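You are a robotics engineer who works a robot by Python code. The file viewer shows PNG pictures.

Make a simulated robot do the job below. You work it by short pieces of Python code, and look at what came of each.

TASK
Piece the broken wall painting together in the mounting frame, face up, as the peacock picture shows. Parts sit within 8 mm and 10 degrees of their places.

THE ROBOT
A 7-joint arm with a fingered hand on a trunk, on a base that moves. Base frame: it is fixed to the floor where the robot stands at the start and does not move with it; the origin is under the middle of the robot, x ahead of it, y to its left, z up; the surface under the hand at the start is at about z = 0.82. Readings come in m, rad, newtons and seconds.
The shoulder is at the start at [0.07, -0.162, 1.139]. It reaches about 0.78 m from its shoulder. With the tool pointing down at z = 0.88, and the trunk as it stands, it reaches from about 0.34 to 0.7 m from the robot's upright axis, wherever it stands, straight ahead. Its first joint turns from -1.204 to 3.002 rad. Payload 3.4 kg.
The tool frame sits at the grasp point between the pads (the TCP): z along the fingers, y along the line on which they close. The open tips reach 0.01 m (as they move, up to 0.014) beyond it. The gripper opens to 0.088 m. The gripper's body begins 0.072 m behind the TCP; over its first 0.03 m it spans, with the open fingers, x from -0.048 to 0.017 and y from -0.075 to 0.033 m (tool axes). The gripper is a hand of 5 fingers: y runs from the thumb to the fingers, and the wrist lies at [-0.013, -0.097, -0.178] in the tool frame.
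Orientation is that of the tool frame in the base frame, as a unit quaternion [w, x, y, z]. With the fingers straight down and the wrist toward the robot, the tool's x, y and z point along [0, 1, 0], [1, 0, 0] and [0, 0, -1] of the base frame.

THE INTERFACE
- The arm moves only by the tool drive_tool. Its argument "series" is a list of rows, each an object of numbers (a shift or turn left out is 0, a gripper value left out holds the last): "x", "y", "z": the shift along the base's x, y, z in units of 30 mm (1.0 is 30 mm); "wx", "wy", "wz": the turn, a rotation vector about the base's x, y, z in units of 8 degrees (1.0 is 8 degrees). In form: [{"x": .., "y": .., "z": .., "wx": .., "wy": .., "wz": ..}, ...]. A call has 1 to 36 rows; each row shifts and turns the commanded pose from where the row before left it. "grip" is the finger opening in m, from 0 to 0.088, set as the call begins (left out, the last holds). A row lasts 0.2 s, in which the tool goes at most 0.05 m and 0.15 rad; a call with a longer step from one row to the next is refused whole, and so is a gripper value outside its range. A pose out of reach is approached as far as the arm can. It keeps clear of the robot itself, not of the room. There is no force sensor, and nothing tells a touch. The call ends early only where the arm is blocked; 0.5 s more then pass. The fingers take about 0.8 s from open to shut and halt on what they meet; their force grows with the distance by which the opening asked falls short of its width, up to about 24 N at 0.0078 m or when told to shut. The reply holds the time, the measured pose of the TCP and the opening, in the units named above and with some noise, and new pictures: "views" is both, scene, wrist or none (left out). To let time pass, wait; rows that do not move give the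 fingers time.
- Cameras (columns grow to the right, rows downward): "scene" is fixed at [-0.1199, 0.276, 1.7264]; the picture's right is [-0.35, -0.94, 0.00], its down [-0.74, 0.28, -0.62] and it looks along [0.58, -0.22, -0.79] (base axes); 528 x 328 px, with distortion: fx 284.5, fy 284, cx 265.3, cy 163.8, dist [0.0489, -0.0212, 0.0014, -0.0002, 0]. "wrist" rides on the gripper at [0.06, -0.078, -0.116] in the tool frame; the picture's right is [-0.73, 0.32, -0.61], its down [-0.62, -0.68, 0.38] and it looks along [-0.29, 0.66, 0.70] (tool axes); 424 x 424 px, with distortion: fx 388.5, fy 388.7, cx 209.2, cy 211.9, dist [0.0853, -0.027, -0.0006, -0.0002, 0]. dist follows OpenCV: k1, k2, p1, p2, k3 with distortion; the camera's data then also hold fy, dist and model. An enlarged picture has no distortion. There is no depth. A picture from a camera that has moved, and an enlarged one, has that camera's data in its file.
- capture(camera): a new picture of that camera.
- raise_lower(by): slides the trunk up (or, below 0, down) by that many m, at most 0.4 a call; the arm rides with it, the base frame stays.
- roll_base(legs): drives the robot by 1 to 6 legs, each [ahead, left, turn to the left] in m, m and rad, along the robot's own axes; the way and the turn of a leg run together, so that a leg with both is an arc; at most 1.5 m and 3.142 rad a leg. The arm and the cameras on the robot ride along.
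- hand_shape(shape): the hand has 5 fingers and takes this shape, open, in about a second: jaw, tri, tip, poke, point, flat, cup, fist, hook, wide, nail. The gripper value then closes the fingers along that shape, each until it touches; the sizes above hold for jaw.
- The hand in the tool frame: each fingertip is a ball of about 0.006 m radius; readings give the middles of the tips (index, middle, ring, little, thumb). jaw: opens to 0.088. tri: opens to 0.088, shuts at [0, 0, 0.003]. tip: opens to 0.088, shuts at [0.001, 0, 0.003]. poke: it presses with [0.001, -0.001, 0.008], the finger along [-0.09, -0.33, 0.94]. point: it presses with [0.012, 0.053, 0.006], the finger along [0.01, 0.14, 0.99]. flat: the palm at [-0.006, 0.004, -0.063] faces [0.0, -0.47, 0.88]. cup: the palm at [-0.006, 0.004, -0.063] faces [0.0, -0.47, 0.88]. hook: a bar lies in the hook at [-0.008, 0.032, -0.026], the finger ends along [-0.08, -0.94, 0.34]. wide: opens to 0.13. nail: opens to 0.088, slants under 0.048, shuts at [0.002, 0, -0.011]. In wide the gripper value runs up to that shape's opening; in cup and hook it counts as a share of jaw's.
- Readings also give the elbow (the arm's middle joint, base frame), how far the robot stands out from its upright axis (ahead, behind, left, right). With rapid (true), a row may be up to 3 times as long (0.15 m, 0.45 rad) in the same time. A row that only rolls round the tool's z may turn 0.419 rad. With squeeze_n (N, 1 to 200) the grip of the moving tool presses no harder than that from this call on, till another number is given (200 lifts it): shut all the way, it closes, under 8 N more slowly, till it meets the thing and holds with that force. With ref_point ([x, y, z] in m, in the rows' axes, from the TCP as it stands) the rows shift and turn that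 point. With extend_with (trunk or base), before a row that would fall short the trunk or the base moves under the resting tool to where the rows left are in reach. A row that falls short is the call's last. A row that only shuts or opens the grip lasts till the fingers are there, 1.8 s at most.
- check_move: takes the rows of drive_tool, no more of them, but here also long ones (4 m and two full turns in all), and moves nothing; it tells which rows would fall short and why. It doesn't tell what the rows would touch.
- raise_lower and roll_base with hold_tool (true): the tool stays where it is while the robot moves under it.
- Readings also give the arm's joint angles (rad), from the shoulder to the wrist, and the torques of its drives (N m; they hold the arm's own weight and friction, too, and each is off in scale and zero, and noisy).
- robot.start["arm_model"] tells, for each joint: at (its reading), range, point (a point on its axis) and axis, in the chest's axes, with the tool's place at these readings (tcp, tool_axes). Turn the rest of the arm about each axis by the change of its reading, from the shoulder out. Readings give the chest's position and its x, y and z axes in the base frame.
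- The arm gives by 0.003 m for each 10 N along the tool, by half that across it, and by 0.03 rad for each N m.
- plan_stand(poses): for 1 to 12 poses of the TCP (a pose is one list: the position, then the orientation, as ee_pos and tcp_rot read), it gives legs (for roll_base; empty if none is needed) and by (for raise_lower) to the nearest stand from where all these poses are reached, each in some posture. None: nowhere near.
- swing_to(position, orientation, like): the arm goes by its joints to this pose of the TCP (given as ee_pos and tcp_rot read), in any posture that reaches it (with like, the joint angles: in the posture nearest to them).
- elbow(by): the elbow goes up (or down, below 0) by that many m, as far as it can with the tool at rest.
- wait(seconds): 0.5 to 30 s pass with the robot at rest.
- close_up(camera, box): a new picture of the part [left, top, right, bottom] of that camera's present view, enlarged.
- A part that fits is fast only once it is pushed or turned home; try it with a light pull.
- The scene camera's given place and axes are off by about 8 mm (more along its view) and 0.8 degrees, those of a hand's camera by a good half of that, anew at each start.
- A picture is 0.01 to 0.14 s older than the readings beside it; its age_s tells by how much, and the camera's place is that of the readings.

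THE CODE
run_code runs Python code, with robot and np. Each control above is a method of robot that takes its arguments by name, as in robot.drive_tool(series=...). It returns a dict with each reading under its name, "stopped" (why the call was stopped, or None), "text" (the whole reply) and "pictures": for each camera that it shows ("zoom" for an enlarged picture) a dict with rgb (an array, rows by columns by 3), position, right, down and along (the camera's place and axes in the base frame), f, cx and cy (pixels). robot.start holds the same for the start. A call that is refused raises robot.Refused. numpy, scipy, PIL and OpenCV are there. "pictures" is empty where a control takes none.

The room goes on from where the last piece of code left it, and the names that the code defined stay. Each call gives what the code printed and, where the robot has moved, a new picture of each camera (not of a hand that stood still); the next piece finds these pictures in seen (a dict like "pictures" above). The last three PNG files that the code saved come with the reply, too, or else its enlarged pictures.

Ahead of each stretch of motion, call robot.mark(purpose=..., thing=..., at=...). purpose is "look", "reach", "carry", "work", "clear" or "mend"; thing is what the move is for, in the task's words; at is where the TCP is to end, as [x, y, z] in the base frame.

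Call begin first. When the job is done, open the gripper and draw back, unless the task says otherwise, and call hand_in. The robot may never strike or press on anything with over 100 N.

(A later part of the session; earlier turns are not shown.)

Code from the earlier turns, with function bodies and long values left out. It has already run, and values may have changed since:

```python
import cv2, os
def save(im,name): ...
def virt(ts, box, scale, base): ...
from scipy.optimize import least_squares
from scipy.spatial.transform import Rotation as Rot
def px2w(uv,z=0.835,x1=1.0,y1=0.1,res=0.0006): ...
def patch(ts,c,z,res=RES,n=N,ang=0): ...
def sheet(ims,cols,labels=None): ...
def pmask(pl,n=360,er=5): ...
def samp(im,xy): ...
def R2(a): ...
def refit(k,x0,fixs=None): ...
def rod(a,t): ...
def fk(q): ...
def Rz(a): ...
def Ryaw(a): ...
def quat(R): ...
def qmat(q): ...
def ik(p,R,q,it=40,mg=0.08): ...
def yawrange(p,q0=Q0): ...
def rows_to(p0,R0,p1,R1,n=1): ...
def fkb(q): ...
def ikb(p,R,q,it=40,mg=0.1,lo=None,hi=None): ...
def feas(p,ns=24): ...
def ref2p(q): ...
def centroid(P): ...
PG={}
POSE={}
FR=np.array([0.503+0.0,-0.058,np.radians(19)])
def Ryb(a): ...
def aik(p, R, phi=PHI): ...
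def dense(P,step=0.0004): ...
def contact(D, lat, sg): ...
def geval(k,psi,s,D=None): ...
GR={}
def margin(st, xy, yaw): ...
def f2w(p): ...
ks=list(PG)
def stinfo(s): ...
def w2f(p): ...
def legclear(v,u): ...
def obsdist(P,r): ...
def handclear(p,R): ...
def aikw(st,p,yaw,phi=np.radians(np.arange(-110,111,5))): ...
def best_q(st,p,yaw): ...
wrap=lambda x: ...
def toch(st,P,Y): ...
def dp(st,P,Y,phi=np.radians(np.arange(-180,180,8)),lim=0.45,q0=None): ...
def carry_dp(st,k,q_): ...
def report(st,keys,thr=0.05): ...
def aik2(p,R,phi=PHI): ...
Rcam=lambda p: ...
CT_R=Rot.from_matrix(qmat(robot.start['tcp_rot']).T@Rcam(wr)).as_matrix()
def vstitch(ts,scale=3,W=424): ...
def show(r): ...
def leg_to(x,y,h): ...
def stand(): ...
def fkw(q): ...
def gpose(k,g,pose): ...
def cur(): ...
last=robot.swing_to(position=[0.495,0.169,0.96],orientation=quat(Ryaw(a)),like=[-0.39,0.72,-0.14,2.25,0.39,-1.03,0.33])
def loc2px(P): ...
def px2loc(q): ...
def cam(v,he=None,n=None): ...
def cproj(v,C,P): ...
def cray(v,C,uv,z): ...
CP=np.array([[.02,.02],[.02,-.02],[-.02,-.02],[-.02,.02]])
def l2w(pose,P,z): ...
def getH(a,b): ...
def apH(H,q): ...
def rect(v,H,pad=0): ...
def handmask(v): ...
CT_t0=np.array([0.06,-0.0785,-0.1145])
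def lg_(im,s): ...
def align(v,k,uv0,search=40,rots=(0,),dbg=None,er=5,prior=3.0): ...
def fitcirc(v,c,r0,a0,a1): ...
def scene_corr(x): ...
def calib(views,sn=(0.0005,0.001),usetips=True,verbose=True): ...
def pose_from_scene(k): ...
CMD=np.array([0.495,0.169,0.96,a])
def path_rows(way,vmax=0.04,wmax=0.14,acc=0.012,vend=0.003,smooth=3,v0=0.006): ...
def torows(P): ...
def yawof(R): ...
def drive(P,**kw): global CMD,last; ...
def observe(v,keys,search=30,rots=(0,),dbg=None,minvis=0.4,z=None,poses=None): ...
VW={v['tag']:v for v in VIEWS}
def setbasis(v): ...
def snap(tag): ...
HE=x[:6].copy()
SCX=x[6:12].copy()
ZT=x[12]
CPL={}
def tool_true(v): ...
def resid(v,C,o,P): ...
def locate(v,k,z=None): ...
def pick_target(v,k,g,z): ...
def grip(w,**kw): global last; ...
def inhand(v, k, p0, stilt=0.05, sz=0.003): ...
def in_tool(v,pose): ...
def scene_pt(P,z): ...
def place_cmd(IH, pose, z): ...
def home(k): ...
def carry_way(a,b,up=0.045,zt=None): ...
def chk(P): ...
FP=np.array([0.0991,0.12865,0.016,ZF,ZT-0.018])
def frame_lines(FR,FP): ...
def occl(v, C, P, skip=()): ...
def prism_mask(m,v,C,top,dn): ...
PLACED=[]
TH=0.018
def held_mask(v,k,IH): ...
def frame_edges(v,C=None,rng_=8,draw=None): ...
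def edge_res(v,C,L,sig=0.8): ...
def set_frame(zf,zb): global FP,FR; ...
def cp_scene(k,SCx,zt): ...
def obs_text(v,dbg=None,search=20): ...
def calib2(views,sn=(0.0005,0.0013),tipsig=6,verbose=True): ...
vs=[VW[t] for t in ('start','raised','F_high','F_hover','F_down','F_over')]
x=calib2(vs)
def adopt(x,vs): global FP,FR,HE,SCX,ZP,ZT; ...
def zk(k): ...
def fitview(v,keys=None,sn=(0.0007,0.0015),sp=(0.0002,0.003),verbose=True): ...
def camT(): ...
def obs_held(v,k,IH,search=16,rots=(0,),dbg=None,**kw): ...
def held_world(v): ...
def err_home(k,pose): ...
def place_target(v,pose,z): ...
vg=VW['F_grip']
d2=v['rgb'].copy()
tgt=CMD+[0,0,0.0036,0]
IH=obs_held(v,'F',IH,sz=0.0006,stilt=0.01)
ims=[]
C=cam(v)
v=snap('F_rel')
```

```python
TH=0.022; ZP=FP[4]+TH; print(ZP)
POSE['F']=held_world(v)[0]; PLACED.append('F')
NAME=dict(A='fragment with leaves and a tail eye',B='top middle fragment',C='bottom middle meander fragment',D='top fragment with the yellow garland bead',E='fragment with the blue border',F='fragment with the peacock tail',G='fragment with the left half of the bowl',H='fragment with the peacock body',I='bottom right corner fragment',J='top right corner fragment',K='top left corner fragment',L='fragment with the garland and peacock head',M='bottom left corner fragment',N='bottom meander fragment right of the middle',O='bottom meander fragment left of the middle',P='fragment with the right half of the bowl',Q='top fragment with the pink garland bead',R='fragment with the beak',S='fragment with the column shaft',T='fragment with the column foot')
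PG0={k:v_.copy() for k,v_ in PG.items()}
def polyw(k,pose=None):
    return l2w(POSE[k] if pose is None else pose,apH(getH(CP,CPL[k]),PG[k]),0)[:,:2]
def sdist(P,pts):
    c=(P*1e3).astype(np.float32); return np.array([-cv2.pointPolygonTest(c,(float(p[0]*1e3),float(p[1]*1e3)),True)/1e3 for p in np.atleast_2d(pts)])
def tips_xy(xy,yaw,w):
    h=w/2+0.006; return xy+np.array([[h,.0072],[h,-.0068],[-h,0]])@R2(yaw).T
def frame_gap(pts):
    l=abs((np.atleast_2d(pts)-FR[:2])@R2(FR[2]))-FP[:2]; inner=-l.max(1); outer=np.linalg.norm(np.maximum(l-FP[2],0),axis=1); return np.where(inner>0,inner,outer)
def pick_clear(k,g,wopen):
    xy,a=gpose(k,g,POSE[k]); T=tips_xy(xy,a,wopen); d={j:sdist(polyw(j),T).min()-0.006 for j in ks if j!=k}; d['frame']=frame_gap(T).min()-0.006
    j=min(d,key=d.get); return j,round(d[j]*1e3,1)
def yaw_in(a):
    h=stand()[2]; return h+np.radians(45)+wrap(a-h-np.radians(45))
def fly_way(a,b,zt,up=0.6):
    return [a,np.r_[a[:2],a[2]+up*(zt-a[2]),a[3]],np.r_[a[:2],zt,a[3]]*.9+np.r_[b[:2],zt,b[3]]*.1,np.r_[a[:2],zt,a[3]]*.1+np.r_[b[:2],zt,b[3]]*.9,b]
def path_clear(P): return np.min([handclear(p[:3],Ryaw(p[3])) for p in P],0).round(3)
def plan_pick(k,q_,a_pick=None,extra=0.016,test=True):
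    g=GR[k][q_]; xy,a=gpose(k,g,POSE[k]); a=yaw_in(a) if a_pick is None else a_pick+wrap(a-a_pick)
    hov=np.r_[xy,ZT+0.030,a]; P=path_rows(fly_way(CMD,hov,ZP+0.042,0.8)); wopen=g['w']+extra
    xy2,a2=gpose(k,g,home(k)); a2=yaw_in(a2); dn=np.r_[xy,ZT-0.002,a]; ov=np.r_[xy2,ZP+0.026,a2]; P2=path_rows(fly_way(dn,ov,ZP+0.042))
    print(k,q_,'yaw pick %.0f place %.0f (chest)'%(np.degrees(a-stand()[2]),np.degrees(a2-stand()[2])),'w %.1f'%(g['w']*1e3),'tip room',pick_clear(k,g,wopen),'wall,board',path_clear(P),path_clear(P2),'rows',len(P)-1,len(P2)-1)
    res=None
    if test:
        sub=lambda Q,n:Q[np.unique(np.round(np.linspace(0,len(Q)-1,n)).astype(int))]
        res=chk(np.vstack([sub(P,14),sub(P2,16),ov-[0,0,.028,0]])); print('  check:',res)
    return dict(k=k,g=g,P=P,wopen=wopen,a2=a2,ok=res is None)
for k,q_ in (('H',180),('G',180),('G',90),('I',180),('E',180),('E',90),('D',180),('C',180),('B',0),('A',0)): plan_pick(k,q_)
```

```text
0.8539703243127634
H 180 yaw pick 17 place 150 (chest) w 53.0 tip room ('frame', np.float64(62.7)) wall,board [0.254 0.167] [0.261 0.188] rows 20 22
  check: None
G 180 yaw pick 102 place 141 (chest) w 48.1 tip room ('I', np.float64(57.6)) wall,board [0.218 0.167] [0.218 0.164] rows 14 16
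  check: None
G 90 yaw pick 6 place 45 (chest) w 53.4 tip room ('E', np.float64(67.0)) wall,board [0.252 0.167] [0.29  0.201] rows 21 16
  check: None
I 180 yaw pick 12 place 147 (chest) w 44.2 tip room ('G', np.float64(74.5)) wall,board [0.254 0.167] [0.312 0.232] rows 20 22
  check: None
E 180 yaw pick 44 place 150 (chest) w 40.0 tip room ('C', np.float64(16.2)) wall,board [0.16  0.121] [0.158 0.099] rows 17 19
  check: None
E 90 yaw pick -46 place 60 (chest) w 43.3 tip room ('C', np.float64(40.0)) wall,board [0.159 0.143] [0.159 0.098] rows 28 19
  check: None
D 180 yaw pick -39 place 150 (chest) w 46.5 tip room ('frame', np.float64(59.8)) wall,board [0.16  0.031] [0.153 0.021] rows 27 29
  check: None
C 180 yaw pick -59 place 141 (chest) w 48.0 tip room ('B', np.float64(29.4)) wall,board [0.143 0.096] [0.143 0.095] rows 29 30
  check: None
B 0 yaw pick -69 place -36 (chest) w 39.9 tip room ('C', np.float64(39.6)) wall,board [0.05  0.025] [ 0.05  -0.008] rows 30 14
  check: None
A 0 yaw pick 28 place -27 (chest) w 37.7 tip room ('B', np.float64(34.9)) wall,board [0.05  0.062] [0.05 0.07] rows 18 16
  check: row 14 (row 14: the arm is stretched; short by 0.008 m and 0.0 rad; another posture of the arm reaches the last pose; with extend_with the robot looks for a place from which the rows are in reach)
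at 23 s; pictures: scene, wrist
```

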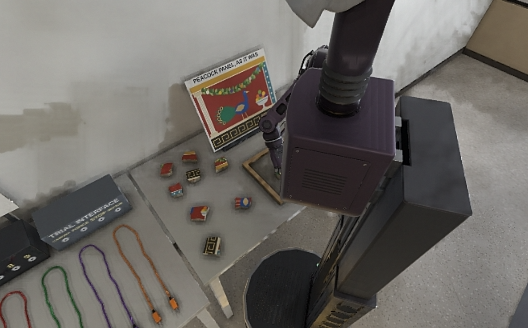

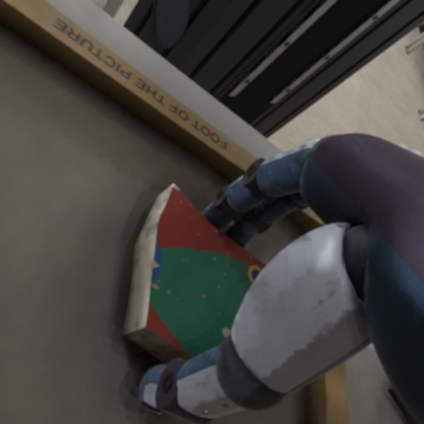

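```python
cnt=[0]
def look(tag,held=None,keys=None,search=24,frame=False,draw=False,**kw):
    cnt[0]+=1; v=snap(f'{tag}{cnt[0]}'); v['placed']=list(PLACED); dbg=[]
    if held: obs_held(v,held[0],held[1],dbg=dbg,**kw)
    hk=held[0] if held else None
    if held:
        v['hm']=handmask(v)|held_mask(v,*v['held'])
    observe(v,[k for k in (keys or ks) if k!=hk],search=search,dbg=dbg)
    d2=v['rgb'].copy()
    if frame:
        obs_text(v); frame_edges(v,None,12); fitview(v,verbose=False); frame_edges(v,None,5,d2)
    fitview(v); v['dbg']=dbg; v['poses']={k:POSE[k].copy() for k in v['obs']}; C=cam(v)
    for k in v['obs']:
        if k!=hk: cv2.polylines(d2,[np.round(cproj(v,C,np.c_[polyw(k),np.full(len(PG[k]),zk(k))])*8).astype(np.int32)],True,(0,255,255),1,cv2.LINE_AA,3)
    v['draw']=d2; return v
def small(im,s=0.6): return (cv2.resize(im,None,fx=s,fy=s,interpolation=cv2.INTER_AREA)*1.25).clip(0,255).astype(np.uint8)
def go_hover(pl):
    k=pl['k']; P=pl['P']
    robot.mark(purpose='reach',thing=NAME[k],at=[*P[-1][:2].tolist(),float(ZT-0.002)])
    drive(P,grip=float(pl['wopen'])); assert last['stopped'] is None
    v=look(k+'_hover',frame=True); p,c=locate(v,k); print('moved vs map',((p-POSE[k])*1e3).round(2),'cost %.1f'%c); return v
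def pick(pl,v,depth=0.0045,squeeze=10):
    k,g=pl['k'],pl['g']; tgt,POSE[k]=pick_target(v,k,g,ZT-depth+0.003); print('step',((tgt-CMD)*1e3).round(1)); assert abs(tgt-CMD)[[0,1]].max()<0.008 and abs(tgt-CMD)[3]<0.1
    robot.mark(purpose='reach',thing=NAME[k],at=tgt[:3].tolist())
    drive(path_rows([CMD,np.r_[tgt[:2],tgt[2]+0.018,tgt[3]],tgt],acc=0.006)); assert last['stopped'] is None
    grip(0.0,squeeze_n=squeeze)
    vv=dict(rd=last,Rt=Ryaw(CMD[3]),n=np.r_[CMD[:3]+(tool_true(v)[0]-v['cmd'][:3])-last['ee_pos'],0,0,0])
    vg=look(k+'_grip',held=(k,in_tool(vv,POSE[k])),rots=(-6,-3,0,3,6),search=20,sz=0.001,stilt=0.01)
    hp,hz,tl=held_world(vg); print('top z vs table pieces %.1f'%((hz-ZT)*1e3),'tip depth',[round((last['fingertips'][i][2]-vg['held'][1][1][2])*1e3,1) for i in (0,1,4)])
    return vg
pl=plan_pick('H',180,extra=0.016,test=False); pl['wopen']=0.067
v=go_hover(pl); save(small(v['draw']),'v.png')
```

```text
H 180 yaw pick 17 place 150 (chest) w 53.0 tip room ('frame', np.float64(62.7)) wall,board [0.254 0.167] [0.261 0.188] rows 20 22
t 27.3 rows 20 stop None ee-cmd mm [ 0.1 -1.1  1.6] dyaw 0.25 tilt [0. 0.] grip 0.0672 q [-0.503, 0.408, -0.344, 2.089, 0.009, -0.843, 0.262] h 1.37
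H_hover1 {'E': (0.6, 1.5), 'H': (0.57, 0.6), 'G': (0.33, 0.6)}
H_hover1 n [ 0.28 -0.04 -1.2   0.88  0.44 -0.92] sd [0.19 0.19 0.21] cost 7.7/39 [] []
moved vs map [-0.02 -0.12  0.34] cost 0.9
at 27 s; pictures: scene, wrist, v.png
```

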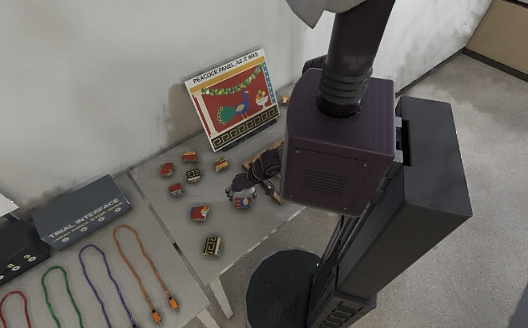

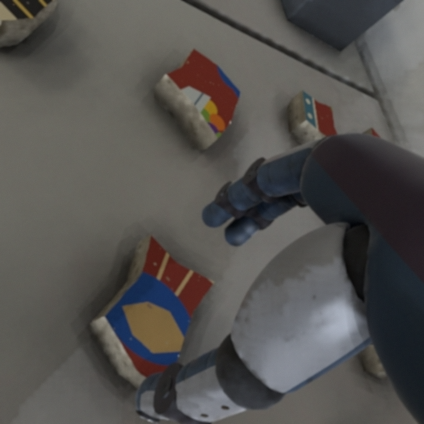

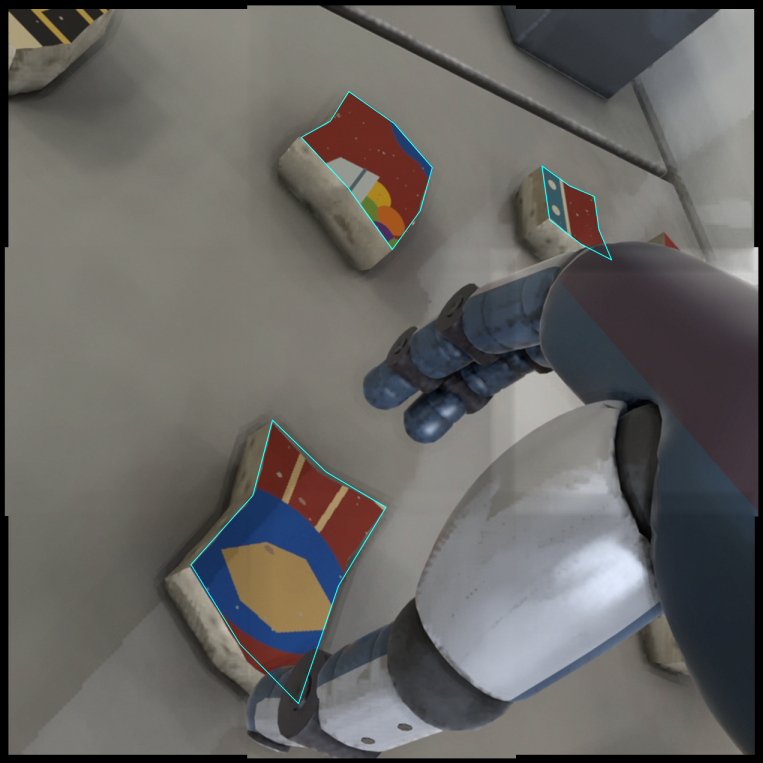

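```python
TARGET={}
def target(k): return TARGET.get(k,home(k))
def carry(pl,vg,via=None,hover=0.027):
    k=pl['k']; IH=vg['held'][1]; tg=place_cmd(IH,target(k),ZP+hover); tg[3]=pl['a2']+wrap(tg[3]-pl['a2']); zt=tg[2]+0.016
    way=fly_way(CMD,tg,zt,0.75)
    if via is not None: way=way[:2]+via(CMD,tg,zt)+way[3:]
    P=path_rows(way); print('wall,board',path_clear(P)); res=chk(np.vstack([P[np.unique(np.round(np.linspace(0,len(P)-1,30)).astype(int))],tg-[0,0,hover,0]])); assert res is None,res
    robot.mark(purpose='carry',thing=NAME[k],at=(tg[:3]-[0,0,hover]).tolist())
    drive(P); assert last['stopped'] is None
    v=look(k+'_over',held=(k,IH),frame=True,sz=0.0005,stilt=0.015); place_target(v,target(k),ZP); return v
vg=pick(pl,v); assert last['grip_width']>pl['g']['w']-0.008
vo=carry(pl,vg); save(np.hstack([small(vg['draw']),small(vo['draw'])]),'v.png')
```

```text
step [ -0.4   1.  -31.9  -3.7]
t 28.7 rows 5 stop None ee-cmd mm [ 0.6 -0.3  0.8] dyaw -0.24 tilt [-0.21  0.15] grip 0.0672 q [-0.482, 0.375, -0.354, 1.955, -0.01, -0.737, 0.262] h 1.37
t 30.1 stop None ee-cmd [ 0.6 -0.4  0.9] grip 0.0503 [[0.0072, 0.0304, 0.0029], [-0.0078, 0.0318, 0.0033], [0.0003, -0.0311, 0.003]]
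held H 0.64 1.8 0.71 in hand t [-0.66  1.15 -0.99] change mm [-0.67  0.08  0.51] deg [ 0.15 -0.33 -1.86] sd [0.27 0.38 0.56] [0.39 0.35 0.22] cost 0.9
H_grip2 {'H': (0.64, 1.8), 'A': (0.52, 1.5), 'E': (0.61, 1.2), 'G': (0.33, 0.6)}
H_grip2 n [-0.3  -0.77 -0.28  1.79 -2.1   0.3 ] sd [0.28 0.35 0.26] cost 26.6/39 [] []
top z vs table pieces -0.3 tip depth [np.float64(3.9), np.float64(4.3), np.float64(4.0)]
wall,board [0.26  0.187]
t 35.0 rows 22 stop None ee-cmd mm [ 1.5  1.7 -1.1] dyaw -0.08 tilt [0.13 0.19] grip 0.0482 q [0.129, 1.312, -1.171, 1.81, 1.571, -1.044, -2.306] h 1.3683
held H 0.57 2.0 0.66 in hand t [-1.19  0.18 -0.9 ] change mm [-0.53 -0.97  0.09] deg [ 0.37  0.32 -1.2 ] sd [0.2  0.28 0.42] [0.37 0.37 0.22] cost 0.6
H_over3 {'H': (0.57, 2.0)}
H_over3 n [-0.73 -0.22  0.08 -0.82  0.07 -0.22] sd [0.24 0.24 0.17] cost 2.2/20 ['foot_in', 'foot_out', 'foot_bot', 'left_in', 'left_out', 'left_bot', 'right_in'] []
held now vs home [2.11 1.79 1.11] z above seat 25.9 tilt [-0.6 -0.3]
at 35 s; pictures: scene, wrist, v.png
```

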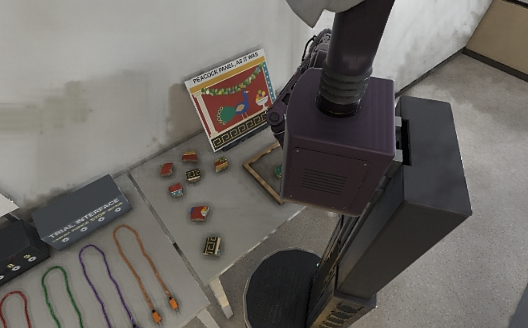

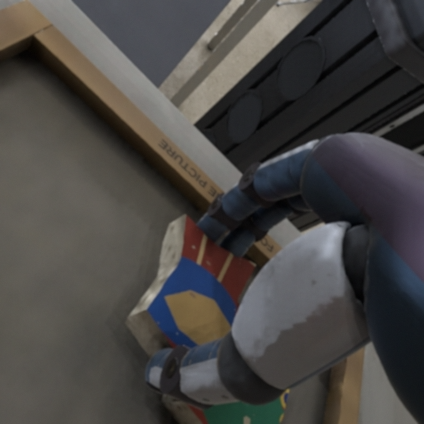

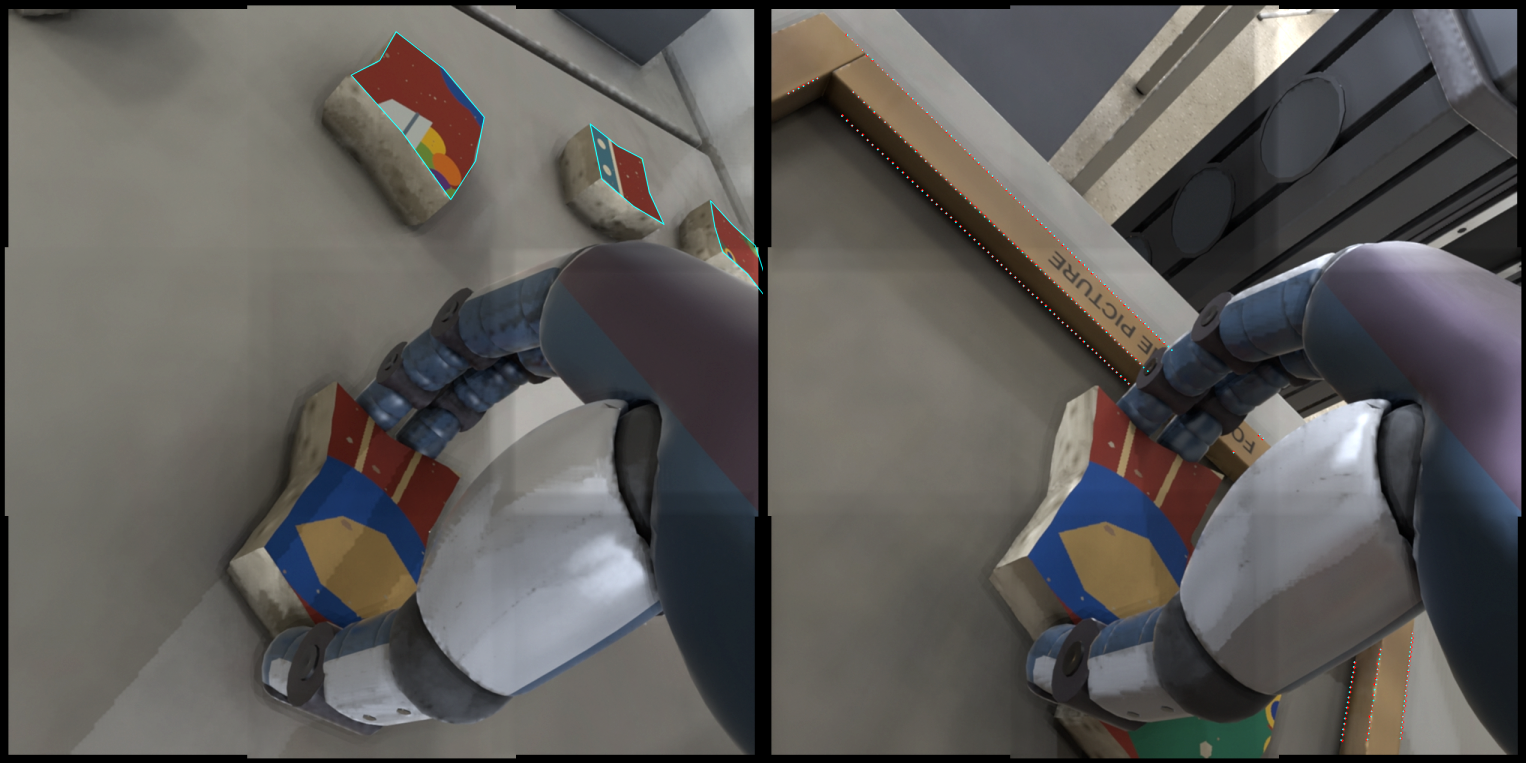

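```python
def release_z(v,pose,wrel):
    # height of the held top face at which the fingertips still clear what is under them
    k,IH=v['held']; c=place_cmd(IH,pose,ZP); ft=np.array(v['rd']['fingertips'])[[0,1,4]]; R=Ryaw(c[3]); z=ZP+0.0002; why='floor'
    for f_ in ft:
        o=f_.copy(); o[1]=np.sign(f_[1])*(wrel/2+0.006); T=(np.array([f_,o])@R.T+c[:3]); low=c[2]-max(f_[2],0.0036)-0.006
        for j in PLACED:
            d=sdist(polyw(j),T[:,:2]).min()
            if d<0.0095 and ZP+(ZP+0.0008-low)>z: z=ZP+(ZP+0.0008-low); why=j
        if frame_gap(T[:,:2]).min()<0.008 and ZP+(FP[3]+0.0008-low)>z: z=ZP+(FP[3]+0.0008-low); why='frame'
    return z,why
def gaps(k,pose):
    P=polyw(k,pose); D=dense(P,0.002); g_={j:round(float(min(sdist(polyw(j),D).min(),sdist(P,polyw(j)).min())*1e3),1) for j in PLACED if j!=k and np.linalg.norm(POSE[j][:2]-pose[:2])<0.09}
    l=abs((P-FR[:2])@R2(FR[2]))-FP[:2]; g_['fr']=round(float(-l.max()*1e3),1); return {a:b for a,b in g_.items() if b<8}
def lower(pl,vo):
    k=pl['k']; pose=target(k); pl['wrel']=float(max(vo['rd']['grip_width']+0.010,pl['g']['w']+0.006)); z,why=release_z(vo,pose,pl['wrel']); pl['z']=z
    tgt=place_target(vo,pose,z); d=tgt-CMD; print('release height %.1f (%s)'%((z-ZP)*1e3,why),'gaps',gaps(k,pose),'step',(d*1e3).round(1)); assert abs(d[:2]).max()<0.008 and abs(d[3])<0.15
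    mid=np.r_[tgt[:2],CMD[2]-0.004,tgt[3]]
    robot.mark(purpose='carry',thing=NAME[k],at=tgt[:3].tolist())
    drive(path_rows([CMD,mid,tgt],acc=0.003,v0=0.004,vend=0.002,vmax=0.02,smooth=1)); assert last['stopped'] is None
    v=look(k+'_low',held=vo['held'],frame=True,search=12,sz=0.0005,stilt=0.015); place_target(v,pose,z); print('gaps now',gaps(k,held_world(v)[0])); return v
def release(pl,v):
    k=pl['k']; robot.mark(purpose='clear',thing=NAME[k],at=(CMD[:3]+[0,0,.035]).tolist())
    hp=held_world(v)[0]; grip(pl['wrel'])
    vr=look(k+'_rel',held=(k,(v['held'][1][0],v['held'][1][1]+[0,0,held_world(v)[1]-ZP])),frame=True,search=16,sz=0.002,stilt=0.02)
    hp,hz,tl=held_world(vr); POSE[k]=hp; PLACED.append(k); p,c=locate(vr,k,ZP); POSE[k]=p
    print('RESTS',k,'err',err_home(k,p),'z %.1f'%((hz-ZP)*1e3),'tilt',tl.round(1),'cost %.1f'%c,'gaps',gaps(k,p)); return vr
vl=lower(pl,vo); e=err_home('H',held_world(vl)[0])
if abs(e[:2]).max()<1.2 and abs(e[2])<2: vr=release(pl,vl); save(np.hstack([small(vl['draw']),small(vr['draw'])]),'v.png')
```

```text
held now vs home [2.11 1.79 1.11] z above seat 25.9 tilt [-0.6 -0.3]
release height 0.2 (floor) gaps {'F': 2.8} step [ -1.4  -2.4 -25.7 -19.4]
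t 36.7 rows 6 stop None ee-cmd mm [ 1.  -0.1 -0.5] dyaw -0.11 tilt [0.16 0.03] grip 0.0465 q [0.162, 1.251, -1.244, 1.707, 1.587, -0.997, -2.346] h 1.3686
held H 0.62 2.2 0.65 in hand t [-1.55  0.18 -0.97] change mm [-0.35 -0.   -0.07] deg [-0.16 -0.07  0.06] sd [0.21 0.29 0.42] [0.38 0.39 0.23] cost 0.5
H_low4 {'H': (0.62, 2.2)}
H_low4 n [-0.29  1.24 -0.53  0.54  0.24 -0.09] sd [0.24 0.23 0.16] cost 3.5/20 ['foot_in', 'foot_out', 'foot_bot', 'left_in', 'left_bot', 'right_in', 'right_bot'] []
held now vs home [-0.16  0.04 -0.03] z above seat 0.3 tilt [-0.5 -0.3]
gaps now {'F': 2.8}
t 38.0 stop None ee-cmd [ 1.  -0.4 -0.4] grip 0.0592 [[0.0069, 0.0351, 0.0037], [-0.0073, 0.0347, 0.0031], [0.0003, -0.0359, 0.0029]]
held H 0.64 1.6 0.75 in hand t [-1.46 -0.25 -1.12] change mm [ 0.09 -0.42 -0.42] deg [-0.07  0.02 -0.27] sd [0.31 0.45 0.66] [0.47 0.4  0.22] cost 0.5
H_rel5 {'H': (0.64, 1.6)}
H_rel5 n [-0.39  1.15 -0.67  0.42  0.27 -0.14] sd [0.24 0.23 0.16] cost 3.2/20 ['foot_in', 'foot_out', 'foot_bot', 'left_in', 'left_bot', 'right_in', 'right_bot'] []
RESTS H err [-0.21 -0.2   0.41] z 0.4 tilt [-0.4 -0.3] cost 1.0 gaps {'F': 3.2}
at 38 s; pictures: scene, wrist, v.png
```

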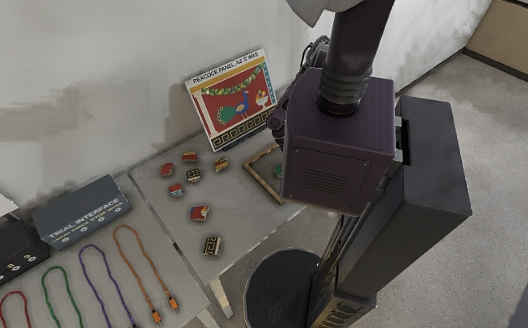

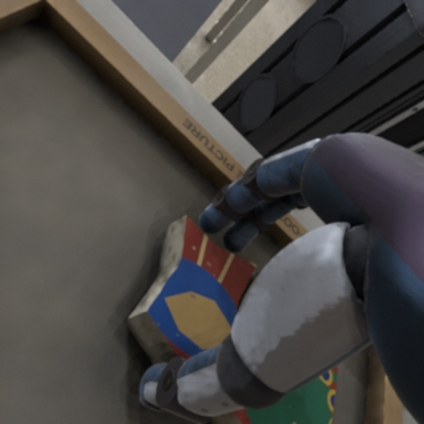

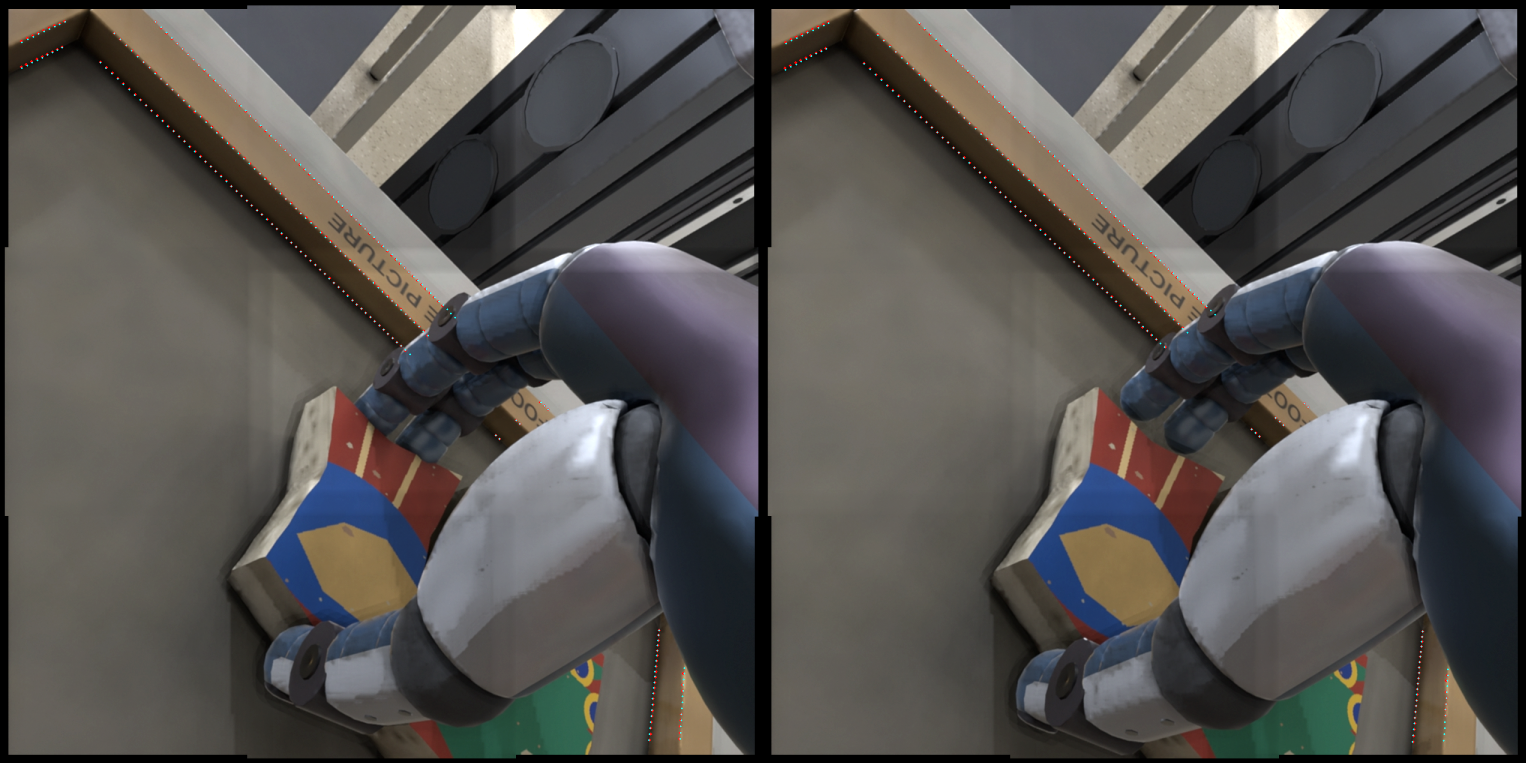

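```python
def first_half(k,q_,extra=0.014,depth=0.0045,via=None,pl=None):
    global PL,VH,VG,VO
    PL=pl or plan_pick(k,q_,extra=extra); assert PL['ok']
    VH=go_hover(PL); VG=pick(PL,VH,depth); assert last['grip_width']>PL['g']['w']-0.008
    VO=carry(PL,VG,via)
def second_half(tol=1.2):
    global VL,VR_
    k=PL['k']; hp,hz,tl=held_world(VO); assert abs(tl).max()<4
    VL=lower(PL,VO); hp,hz,tl=held_world(VL); t=target(k); e=(hp-t)
    if abs(e[:2]).max()*1e3<tol and abs(np.degrees(wrap(e[2])))<2 and abs(hz-PL['z'])<0.0015:
        VR_=release(PL,VL); save(np.hstack([small(VH['draw'],.45),small(VO['draw'],.45),small(VR_['draw'],.45)]),'v.png')
    else: print('NOT RELEASED'); save(VL['draw'],'v.png')
first_half('G',180); second_half()
```

```text
G 180 yaw pick 102 place 141 (chest) w 48.1 tip room ('I', np.float64(58.5)) wall,board [0.218 0.166] [0.218 0.164] rows 15 16
  check: None
t 42.0 rows 15 stop None ee-cmd mm [0.1 0.9 0.1] dyaw 0.01 tilt [-0.29  0.22] grip 0.0627 q [0.595, 0.478, -1.082, 1.3, 1.429, -1.052, -1.328] h 1.3697
G_hover6 {'G': (0.41, 1.0), 'I': (0.72, 0.4)}
G_hover6 n [ 0.46 -0.58 -0.04  0.3   1.49  0.46] sd [0.19 0.19 0.23] cost 3.9/28 [] []
moved vs map [ 0.02  0.02 -1.1 ] cost 1.7
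step [ -0.6  -0.3 -31.6  -2.2]
t 43.3 rows 5 stop None ee-cmd mm [0.8 0.3 0.2] dyaw 0.14 tilt [-0.29  0.22] grip 0.0627 q [0.572, 0.419, -1.077, 1.152, 1.449, -1.019, -1.445] h 1.3697
t 44.7 stop None ee-cmd [ 1.3 -0.  -0. ] grip 0.0445 [[0.0071, 0.028, 0.0028], [-0.0072, 0.0277, 0.0022], [0.0006, -0.0287, 0.0028]]
held G 0.43 2.0 0.61 in hand t [-1.65 -0.74 -0.81] change mm [-0.15 -0.82  0.69] deg [ 0.14 -0.5   1.46] sd [0.24 0.34 0.5 ] [0.35 0.33 0.21] cost 1.2
G_grip7 {'G': (0.43, 2.0), 'I': (0.7, 0.4)}
G_grip7 n [-0.04 -0.21  0.15  0.11  0.73  0.19] sd [0.3  0.27 0.25] cost 0.8/17 [] []
top z vs table pieces -0.6 tip depth [np.float64(3.6), np.float64(3.0), np.float64(3.6)]
wall,board [0.219 0.165]
t 49.2 rows 17 stop None ee-cmd mm [2.2 0.9 0.7] dyaw -0.17 tilt [ 0.09 -0.07] grip 0.0426 q [0.012, 1.405, -1.159, 1.737, 1.73, -0.916, -2.463] h 1.3698
held G 0.56 2.3 0.62 in hand t [-1.88 -1.18 -0.57] change mm [-0.22 -0.44  0.24] deg [0.22 0.81 0.15] sd [0.2  0.28 0.4 ] [0.38 0.39 0.25] cost 1.1
G_over8 {'G': (0.56, 2.3), 'F': (1.1, 2.7)}
G_over8 n [-0.82  0.27  0.    0.79 -0.65  0.37] sd [0.19 0.15 0.19] cost 148.1/31 ['foot_in', 'foot_out', 'foot_bot', 'left_in', 'left_bot', 'right_in', 'right_out'] []
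held now vs home [ 2.13  0.86 -0.3 ] z above seat 27.5 tilt [-0.6  0.3]
held now vs home [ 2.13  0.86 -0.3 ] z above seat 27.5 tilt [-0.6  0.3]
release height 0.2 (floor) gaps {'H': 1.8} step [ -1.7  -1.5 -27.3   5.2]
t 50.8 rows 6 stop None ee-cmd mm [0.5 0.  0.6] dyaw -0.06 tilt [0.16 0.03] grip 0.0426 q [0.009, 1.321, -1.164, 1.634, 1.714, -0.92, -2.503] h 1.3698
held G 0.54 2.0 0.61 in hand t [-1.84 -1.12 -0.52] change mm [0.04 0.06 0.05] deg [-0.24 -0.79 -0.25] sd [0.19 0.27 0.4 ] [0.36 0.37 0.23] cost 1.3
G_low9 {'G': (0.54, 2.0)}
G_low9 n [ 0.22  0.6  -0.72  0.18  0.07 -0.46] sd [0.44 0.23 0.42] cost 2.7/16 ['foot_in', 'foot_out', 'foot_bot', 'right_in', 'right_out'] []
held now vs home [-0.85 -0.35  0.4 ] z above seat -0.7 tilt [-0.1 -0.5]
gaps now {'H': 2.0}
t 52.1 stop None ee-cmd [0.6 0.5 0.2] grip 0.0551 [[0.0072, 0.0312, 0.0048], [-0.0062, 0.0327, 0.004], [0.0, -0.0346, 0.0039]]
held G 0.52 2.0 0.67 in hand t [-1.33 -1.01 -0.92] change mm [0.51 0.12 0.27] deg [-0.36 -0.11  0.  ] sd [0.29 0.42 0.62] [0.45 0.38 0.23] cost 0.2
G_rel10 {'G': (0.52, 2.0)}
G_rel10 n [ 0.24  0.66 -0.82  0.31  0.08 -0.34] sd [0.44 0.23 0.41] cost 2.9/16 ['foot_in', 'foot_out', 'foot_bot', 'right_in', 'right_out'] []
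RESTS G err [-0.16 -0.76  0.54] z -0.8 tilt [ 0.2 -0.4] cost 1.8 gaps {'H': 2.6}
at 52 s; pictures: scene, wrist, v.png
```

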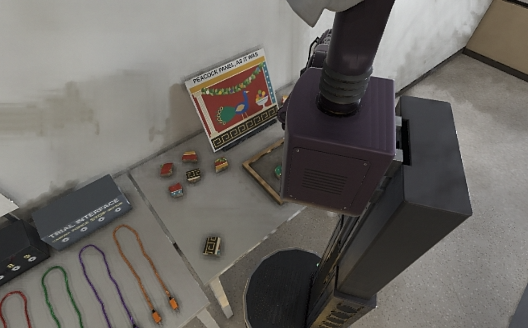

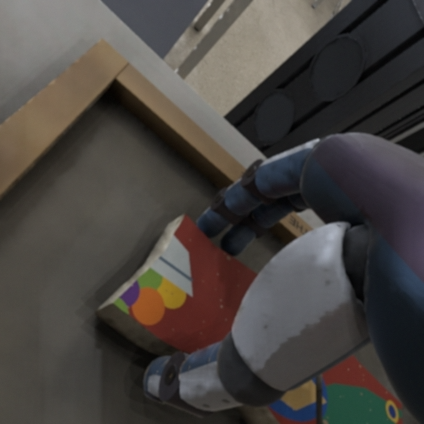

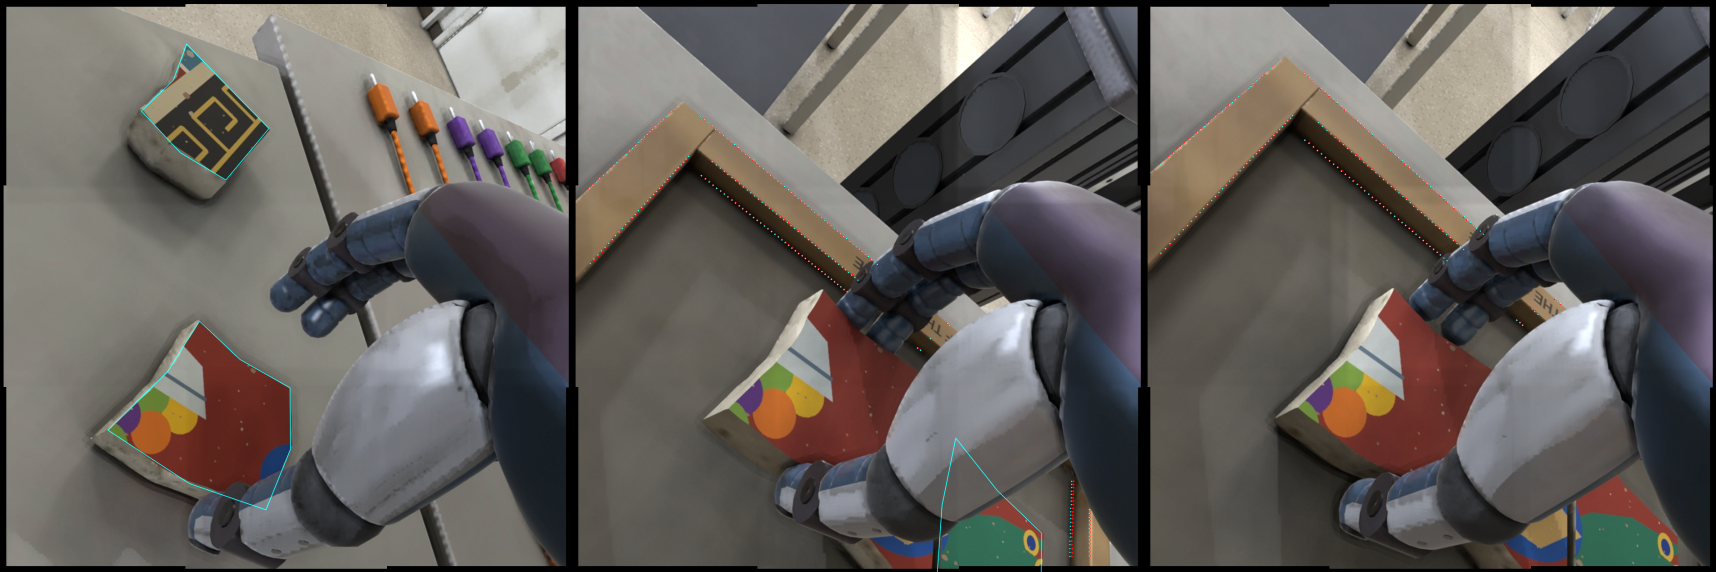

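```python
_handmask=handmask
def handmask(v):
    if 'hm' in v: return v['hm']
    m=_handmask(v); cv2.fillPoly(m,[np.array([(690,960),(640,1050),(645,1170),(700,1215),(790,1228),(860,1180),(1115,1035),(1000,800)])],1); return m
_fitview=fitview
def fitview(v,keys=None,verbose=True,**kw):
    for _ in range(6):
        s=_fitview(v,keys,verbose=False,**kw); kk=[k for k in v['obs'] if (keys is None or k in keys) and k!=v.get('held',[0])[0]]; C=cam(v)
        cs={k:float((resid(v,C,v['obs'][k],l2w(POSE[k]+s.x[6+3*i:9+3*i],CPL[k],zk(k)))**2).sum()/2+((s.x[6+3*i:9+3*i]/[.0002,.0002,.003])**2).sum()/2) for i,k in enumerate(kk)}
        bad=[k for k in cs if cs[k]>22 and k!=v['tag'][0]]
        if not bad: break
        b=max(bad,key=cs.get); print('  dropped',b,round(cs[b])); v.setdefault('bad',{})[b]=v['obs'].pop(b)
    return _fitview(v,keys,verbose=verbose,**kw)
first_half('I',180); second_half()
```

```text
I 180 yaw pick 12 place 147 (chest) w 44.2 tip room ('E', np.float64(205.2)) wall,board [0.264 0.177] [0.312 0.232] rows 22 22
  check: None
t 57.5 rows 22 stop None ee-cmd mm [1.4 0.2 0. ] dyaw 0.12 tilt [-0.2   0.16] grip 0.0589 q [-0.166, 0.054, -0.75, 1.799, -0.422, -1.089, 0.609] h 1.3698
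I_hover11 {'I': (0.77, 0.4)}
I_hover11 n [ 1.21 -0.18  0.47 -0.05  0.07 -0.15] sd [0.22 0.21 0.21] cost 2.4/17 [] []
moved vs map [-0.1   0.02  0.78] cost 0.5
step [ -2.8   0.  -32.   -2.1]
t 58.8 rows 5 stop None ee-cmd mm [ 2.2 -0.8 -1.6] dyaw 0.24 tilt [-0.2   0.16] grip 0.0589 q [-0.131, 0.079, -0.798, 1.669, -0.447, -1.0, 0.723] h 1.3695
t 60.4 stop None ee-cmd [ 2.2 -0.9 -1.5] grip 0.0395 [[0.0069, 0.0258, 0.0041], [-0.0068, 0.0252, 0.0038], [-0.0002, -0.0279, 0.0024]]
held I 0.71 0.6 0.68 in hand t [ 3.92 -2.93 -1.51] change mm [ 0.92 -1.65 -0.01] deg [ 0.18 -0.25  0.81] sd [0.13 0.19 0.28] [0.21 0.22 0.13] cost 0.2
I_grip12 {'I': (0.71, 0.6)}
I_grip12 n [0. 0. 0. 0. 0. 0.] sd [0.7 0.7 0.7] cost 0.0/6 [] []
top z vs table pieces -2.0 tip depth [np.float64(5.6), np.float64(5.3), np.float64(3.9)]
wall,board [0.313 0.234]
t 65.8 rows 22 stop None ee-cmd mm [ 1.9 -1.1  0.2] dyaw 0.03 tilt [-0.1   0.06] grip 0.0393 q [0.415, 1.463, -1.833, 1.796, 1.714, -0.672, -2.548] h 1.3698
held I 0.75 0.7 0.69 in hand t [ 3.66 -3.08 -1.45] change mm [-0.26 -0.16  0.07] deg [ 0.82 -1.17 -0.84] sd [0.12 0.18 0.27] [0.22 0.24 0.14] cost 1.5
I_over13 {'I': (0.75, 0.7)}
I_over13 n [ 0.21  0.85 -0.64 -1.26 -0.55 -0.48] sd [0.39 0.32 0.39] cost 3.9/20 ['foot_in', 'foot_out', 'foot_bot'] ['t1']
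held now vs home [ 2.03 -0.66  0.78] z above seat 26.5 tilt [-0.3 -1.7]
held now vs home [ 2.03 -0.66  0.78] z above seat 26.5 tilt [-0.3 -1.7]
release height 0.9 (frame) gaps {'G': 3.7, 'fr': 1.6} step [ -2.1   0.  -25.6 -13.5]
t 67.3 rows 6 stop None ee-cmd mm [ 1.3  1.2 -0.5] dyaw 0.14 tilt [0.03 0.25] grip 0.0394 q [0.382, 1.384, -1.834, 1.7, 1.765, -0.637, -2.59] h 1.3698
held I 0.78 0.7 0.69 in hand t [ 3.97 -3.11 -1.38] change mm [ 0.31 -0.03  0.07] deg [-0.16  0.18  0.72] sd [0.13 0.18 0.28] [0.23 0.25 0.14] cost 0.1
I_low14 {'I': (0.78, 0.7)}
I_low14 n [-0.58 -0.32 -0.58 -1.06 -0.33  0.05] sd [0.23 0.08 0.22] cost 3.0/22 ['foot_in', 'foot_out', 'foot_bot', 'right_in'] ['t1']
held now vs home [-0.89  1.2  -0.49] z above seat 0.2 tilt [-0.3 -1.5]
gaps now {'G': 4.3, 'fr': 1.7}
NOT RELEASED
at 67 s; pictures: scene, wrist, v.png
```

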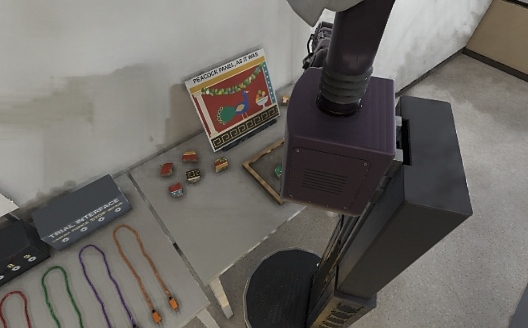

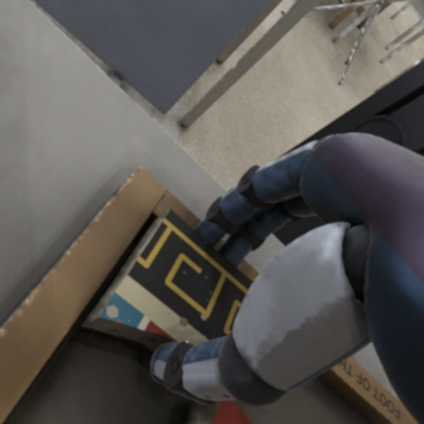

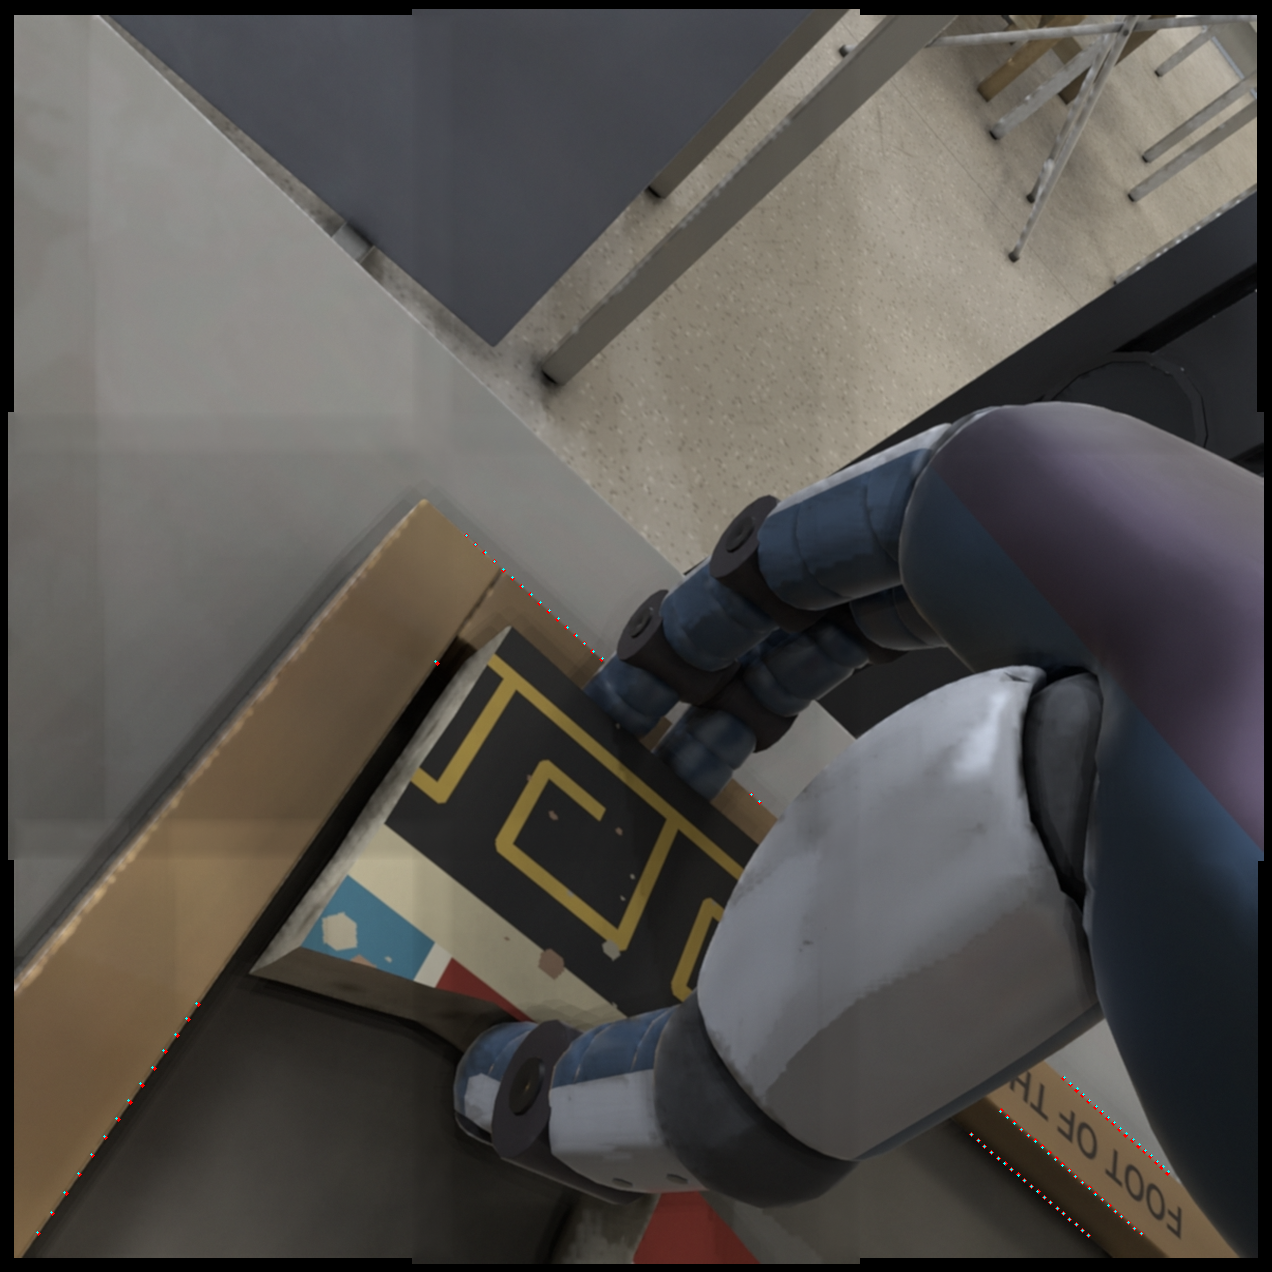

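```python
C=cam(VL)
for uv in ((550,378),(497,345),(655,193),(350,240),(1015,258)): p=cray(VL,C,uv,0); print(p.round(2),w2f(p).round(2))
VR_=release(PL,VL)
for k,q_ in (('E',180),('E',90),('D',180),('C',180),('B',0)): plan_pick(k,q_,extra=.014)
```

```text
[-0.61 -0.49  0.  ] [-1.19  0.05]
[-0.56 -0.56 -0.  ] [-1.16  0.13]
[-1.07 -0.71  0.  ] [-1.7   0.11]
[-0.45 -0.73  0.  ] [-1.11  0.34]
[-2.22 -0.36  0.  ] [-2.67 -0.6 ]
t 68.7 stop None ee-cmd [ 1.3  1.6 -0.7] grip 0.0501 [[0.0072, 0.0315, 0.0041], [-0.0066, 0.0313, 0.0023], [0.0003, -0.0321, 0.0021]]
held I 0.72 0.6 0.75 in hand t [ 3.99 -3.13 -0.76] change mm [ 0.02 -0.02  0.39] deg [-0.76  1.28 -0.41] sd [0.14 0.21 0.32] [0.23 0.24 0.14] cost 1.2
I_rel15 {'I': (0.72, 0.6)}
I_rel15 n [-0.62 -0.33 -0.64 -1.12 -0.35  0.05] sd [0.23 0.08 0.22] cost 3.2/22 ['foot_in', 'foot_out', 'foot_bot', 'right_in'] ['t1']
RESTS I err [-0.33  1.31 -0.06] z -0.6 tilt [-0.1 -0.1] cost 6.6 gaps {'G': 3.9, 'fr': 2.4}
E 180 yaw pick 44 place 150 (chest) w 40.0 tip room ('C', np.float64(17.1)) wall,board [0.16  0.124] [0.158 0.099] rows 19 19
  check: None
E 90 yaw pick -46 place 60 (chest) w 43.3 tip room ('C', np.float64(40.0)) wall,board [0.159 0.137] [0.159 0.098] rows 29 19
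  check: None
D 180 yaw pick -39 place 150 (chest) w 46.5 tip room ('frame', np.float64(60.0)) wall,board [0.16  0.031] [0.153 0.021] rows 28 29
  check: None
C 180 yaw pick -59 place 141 (chest) w 48.0 tip room ('B', np.float64(30.3)) wall,board [0.143 0.088] [0.143 0.095] rows 31 30
  check: None
B 0 yaw pick -69 place -36 (chest) w 39.9 tip room ('C', np.float64(40.6)) wall,board [0.05  0.012] [ 0.05  -0.008] rows 32 14
  check: None
at 69 s; pictures: scene, wrist, 358_zoom.png, 359_zoom.png, 360_zoom.png
```

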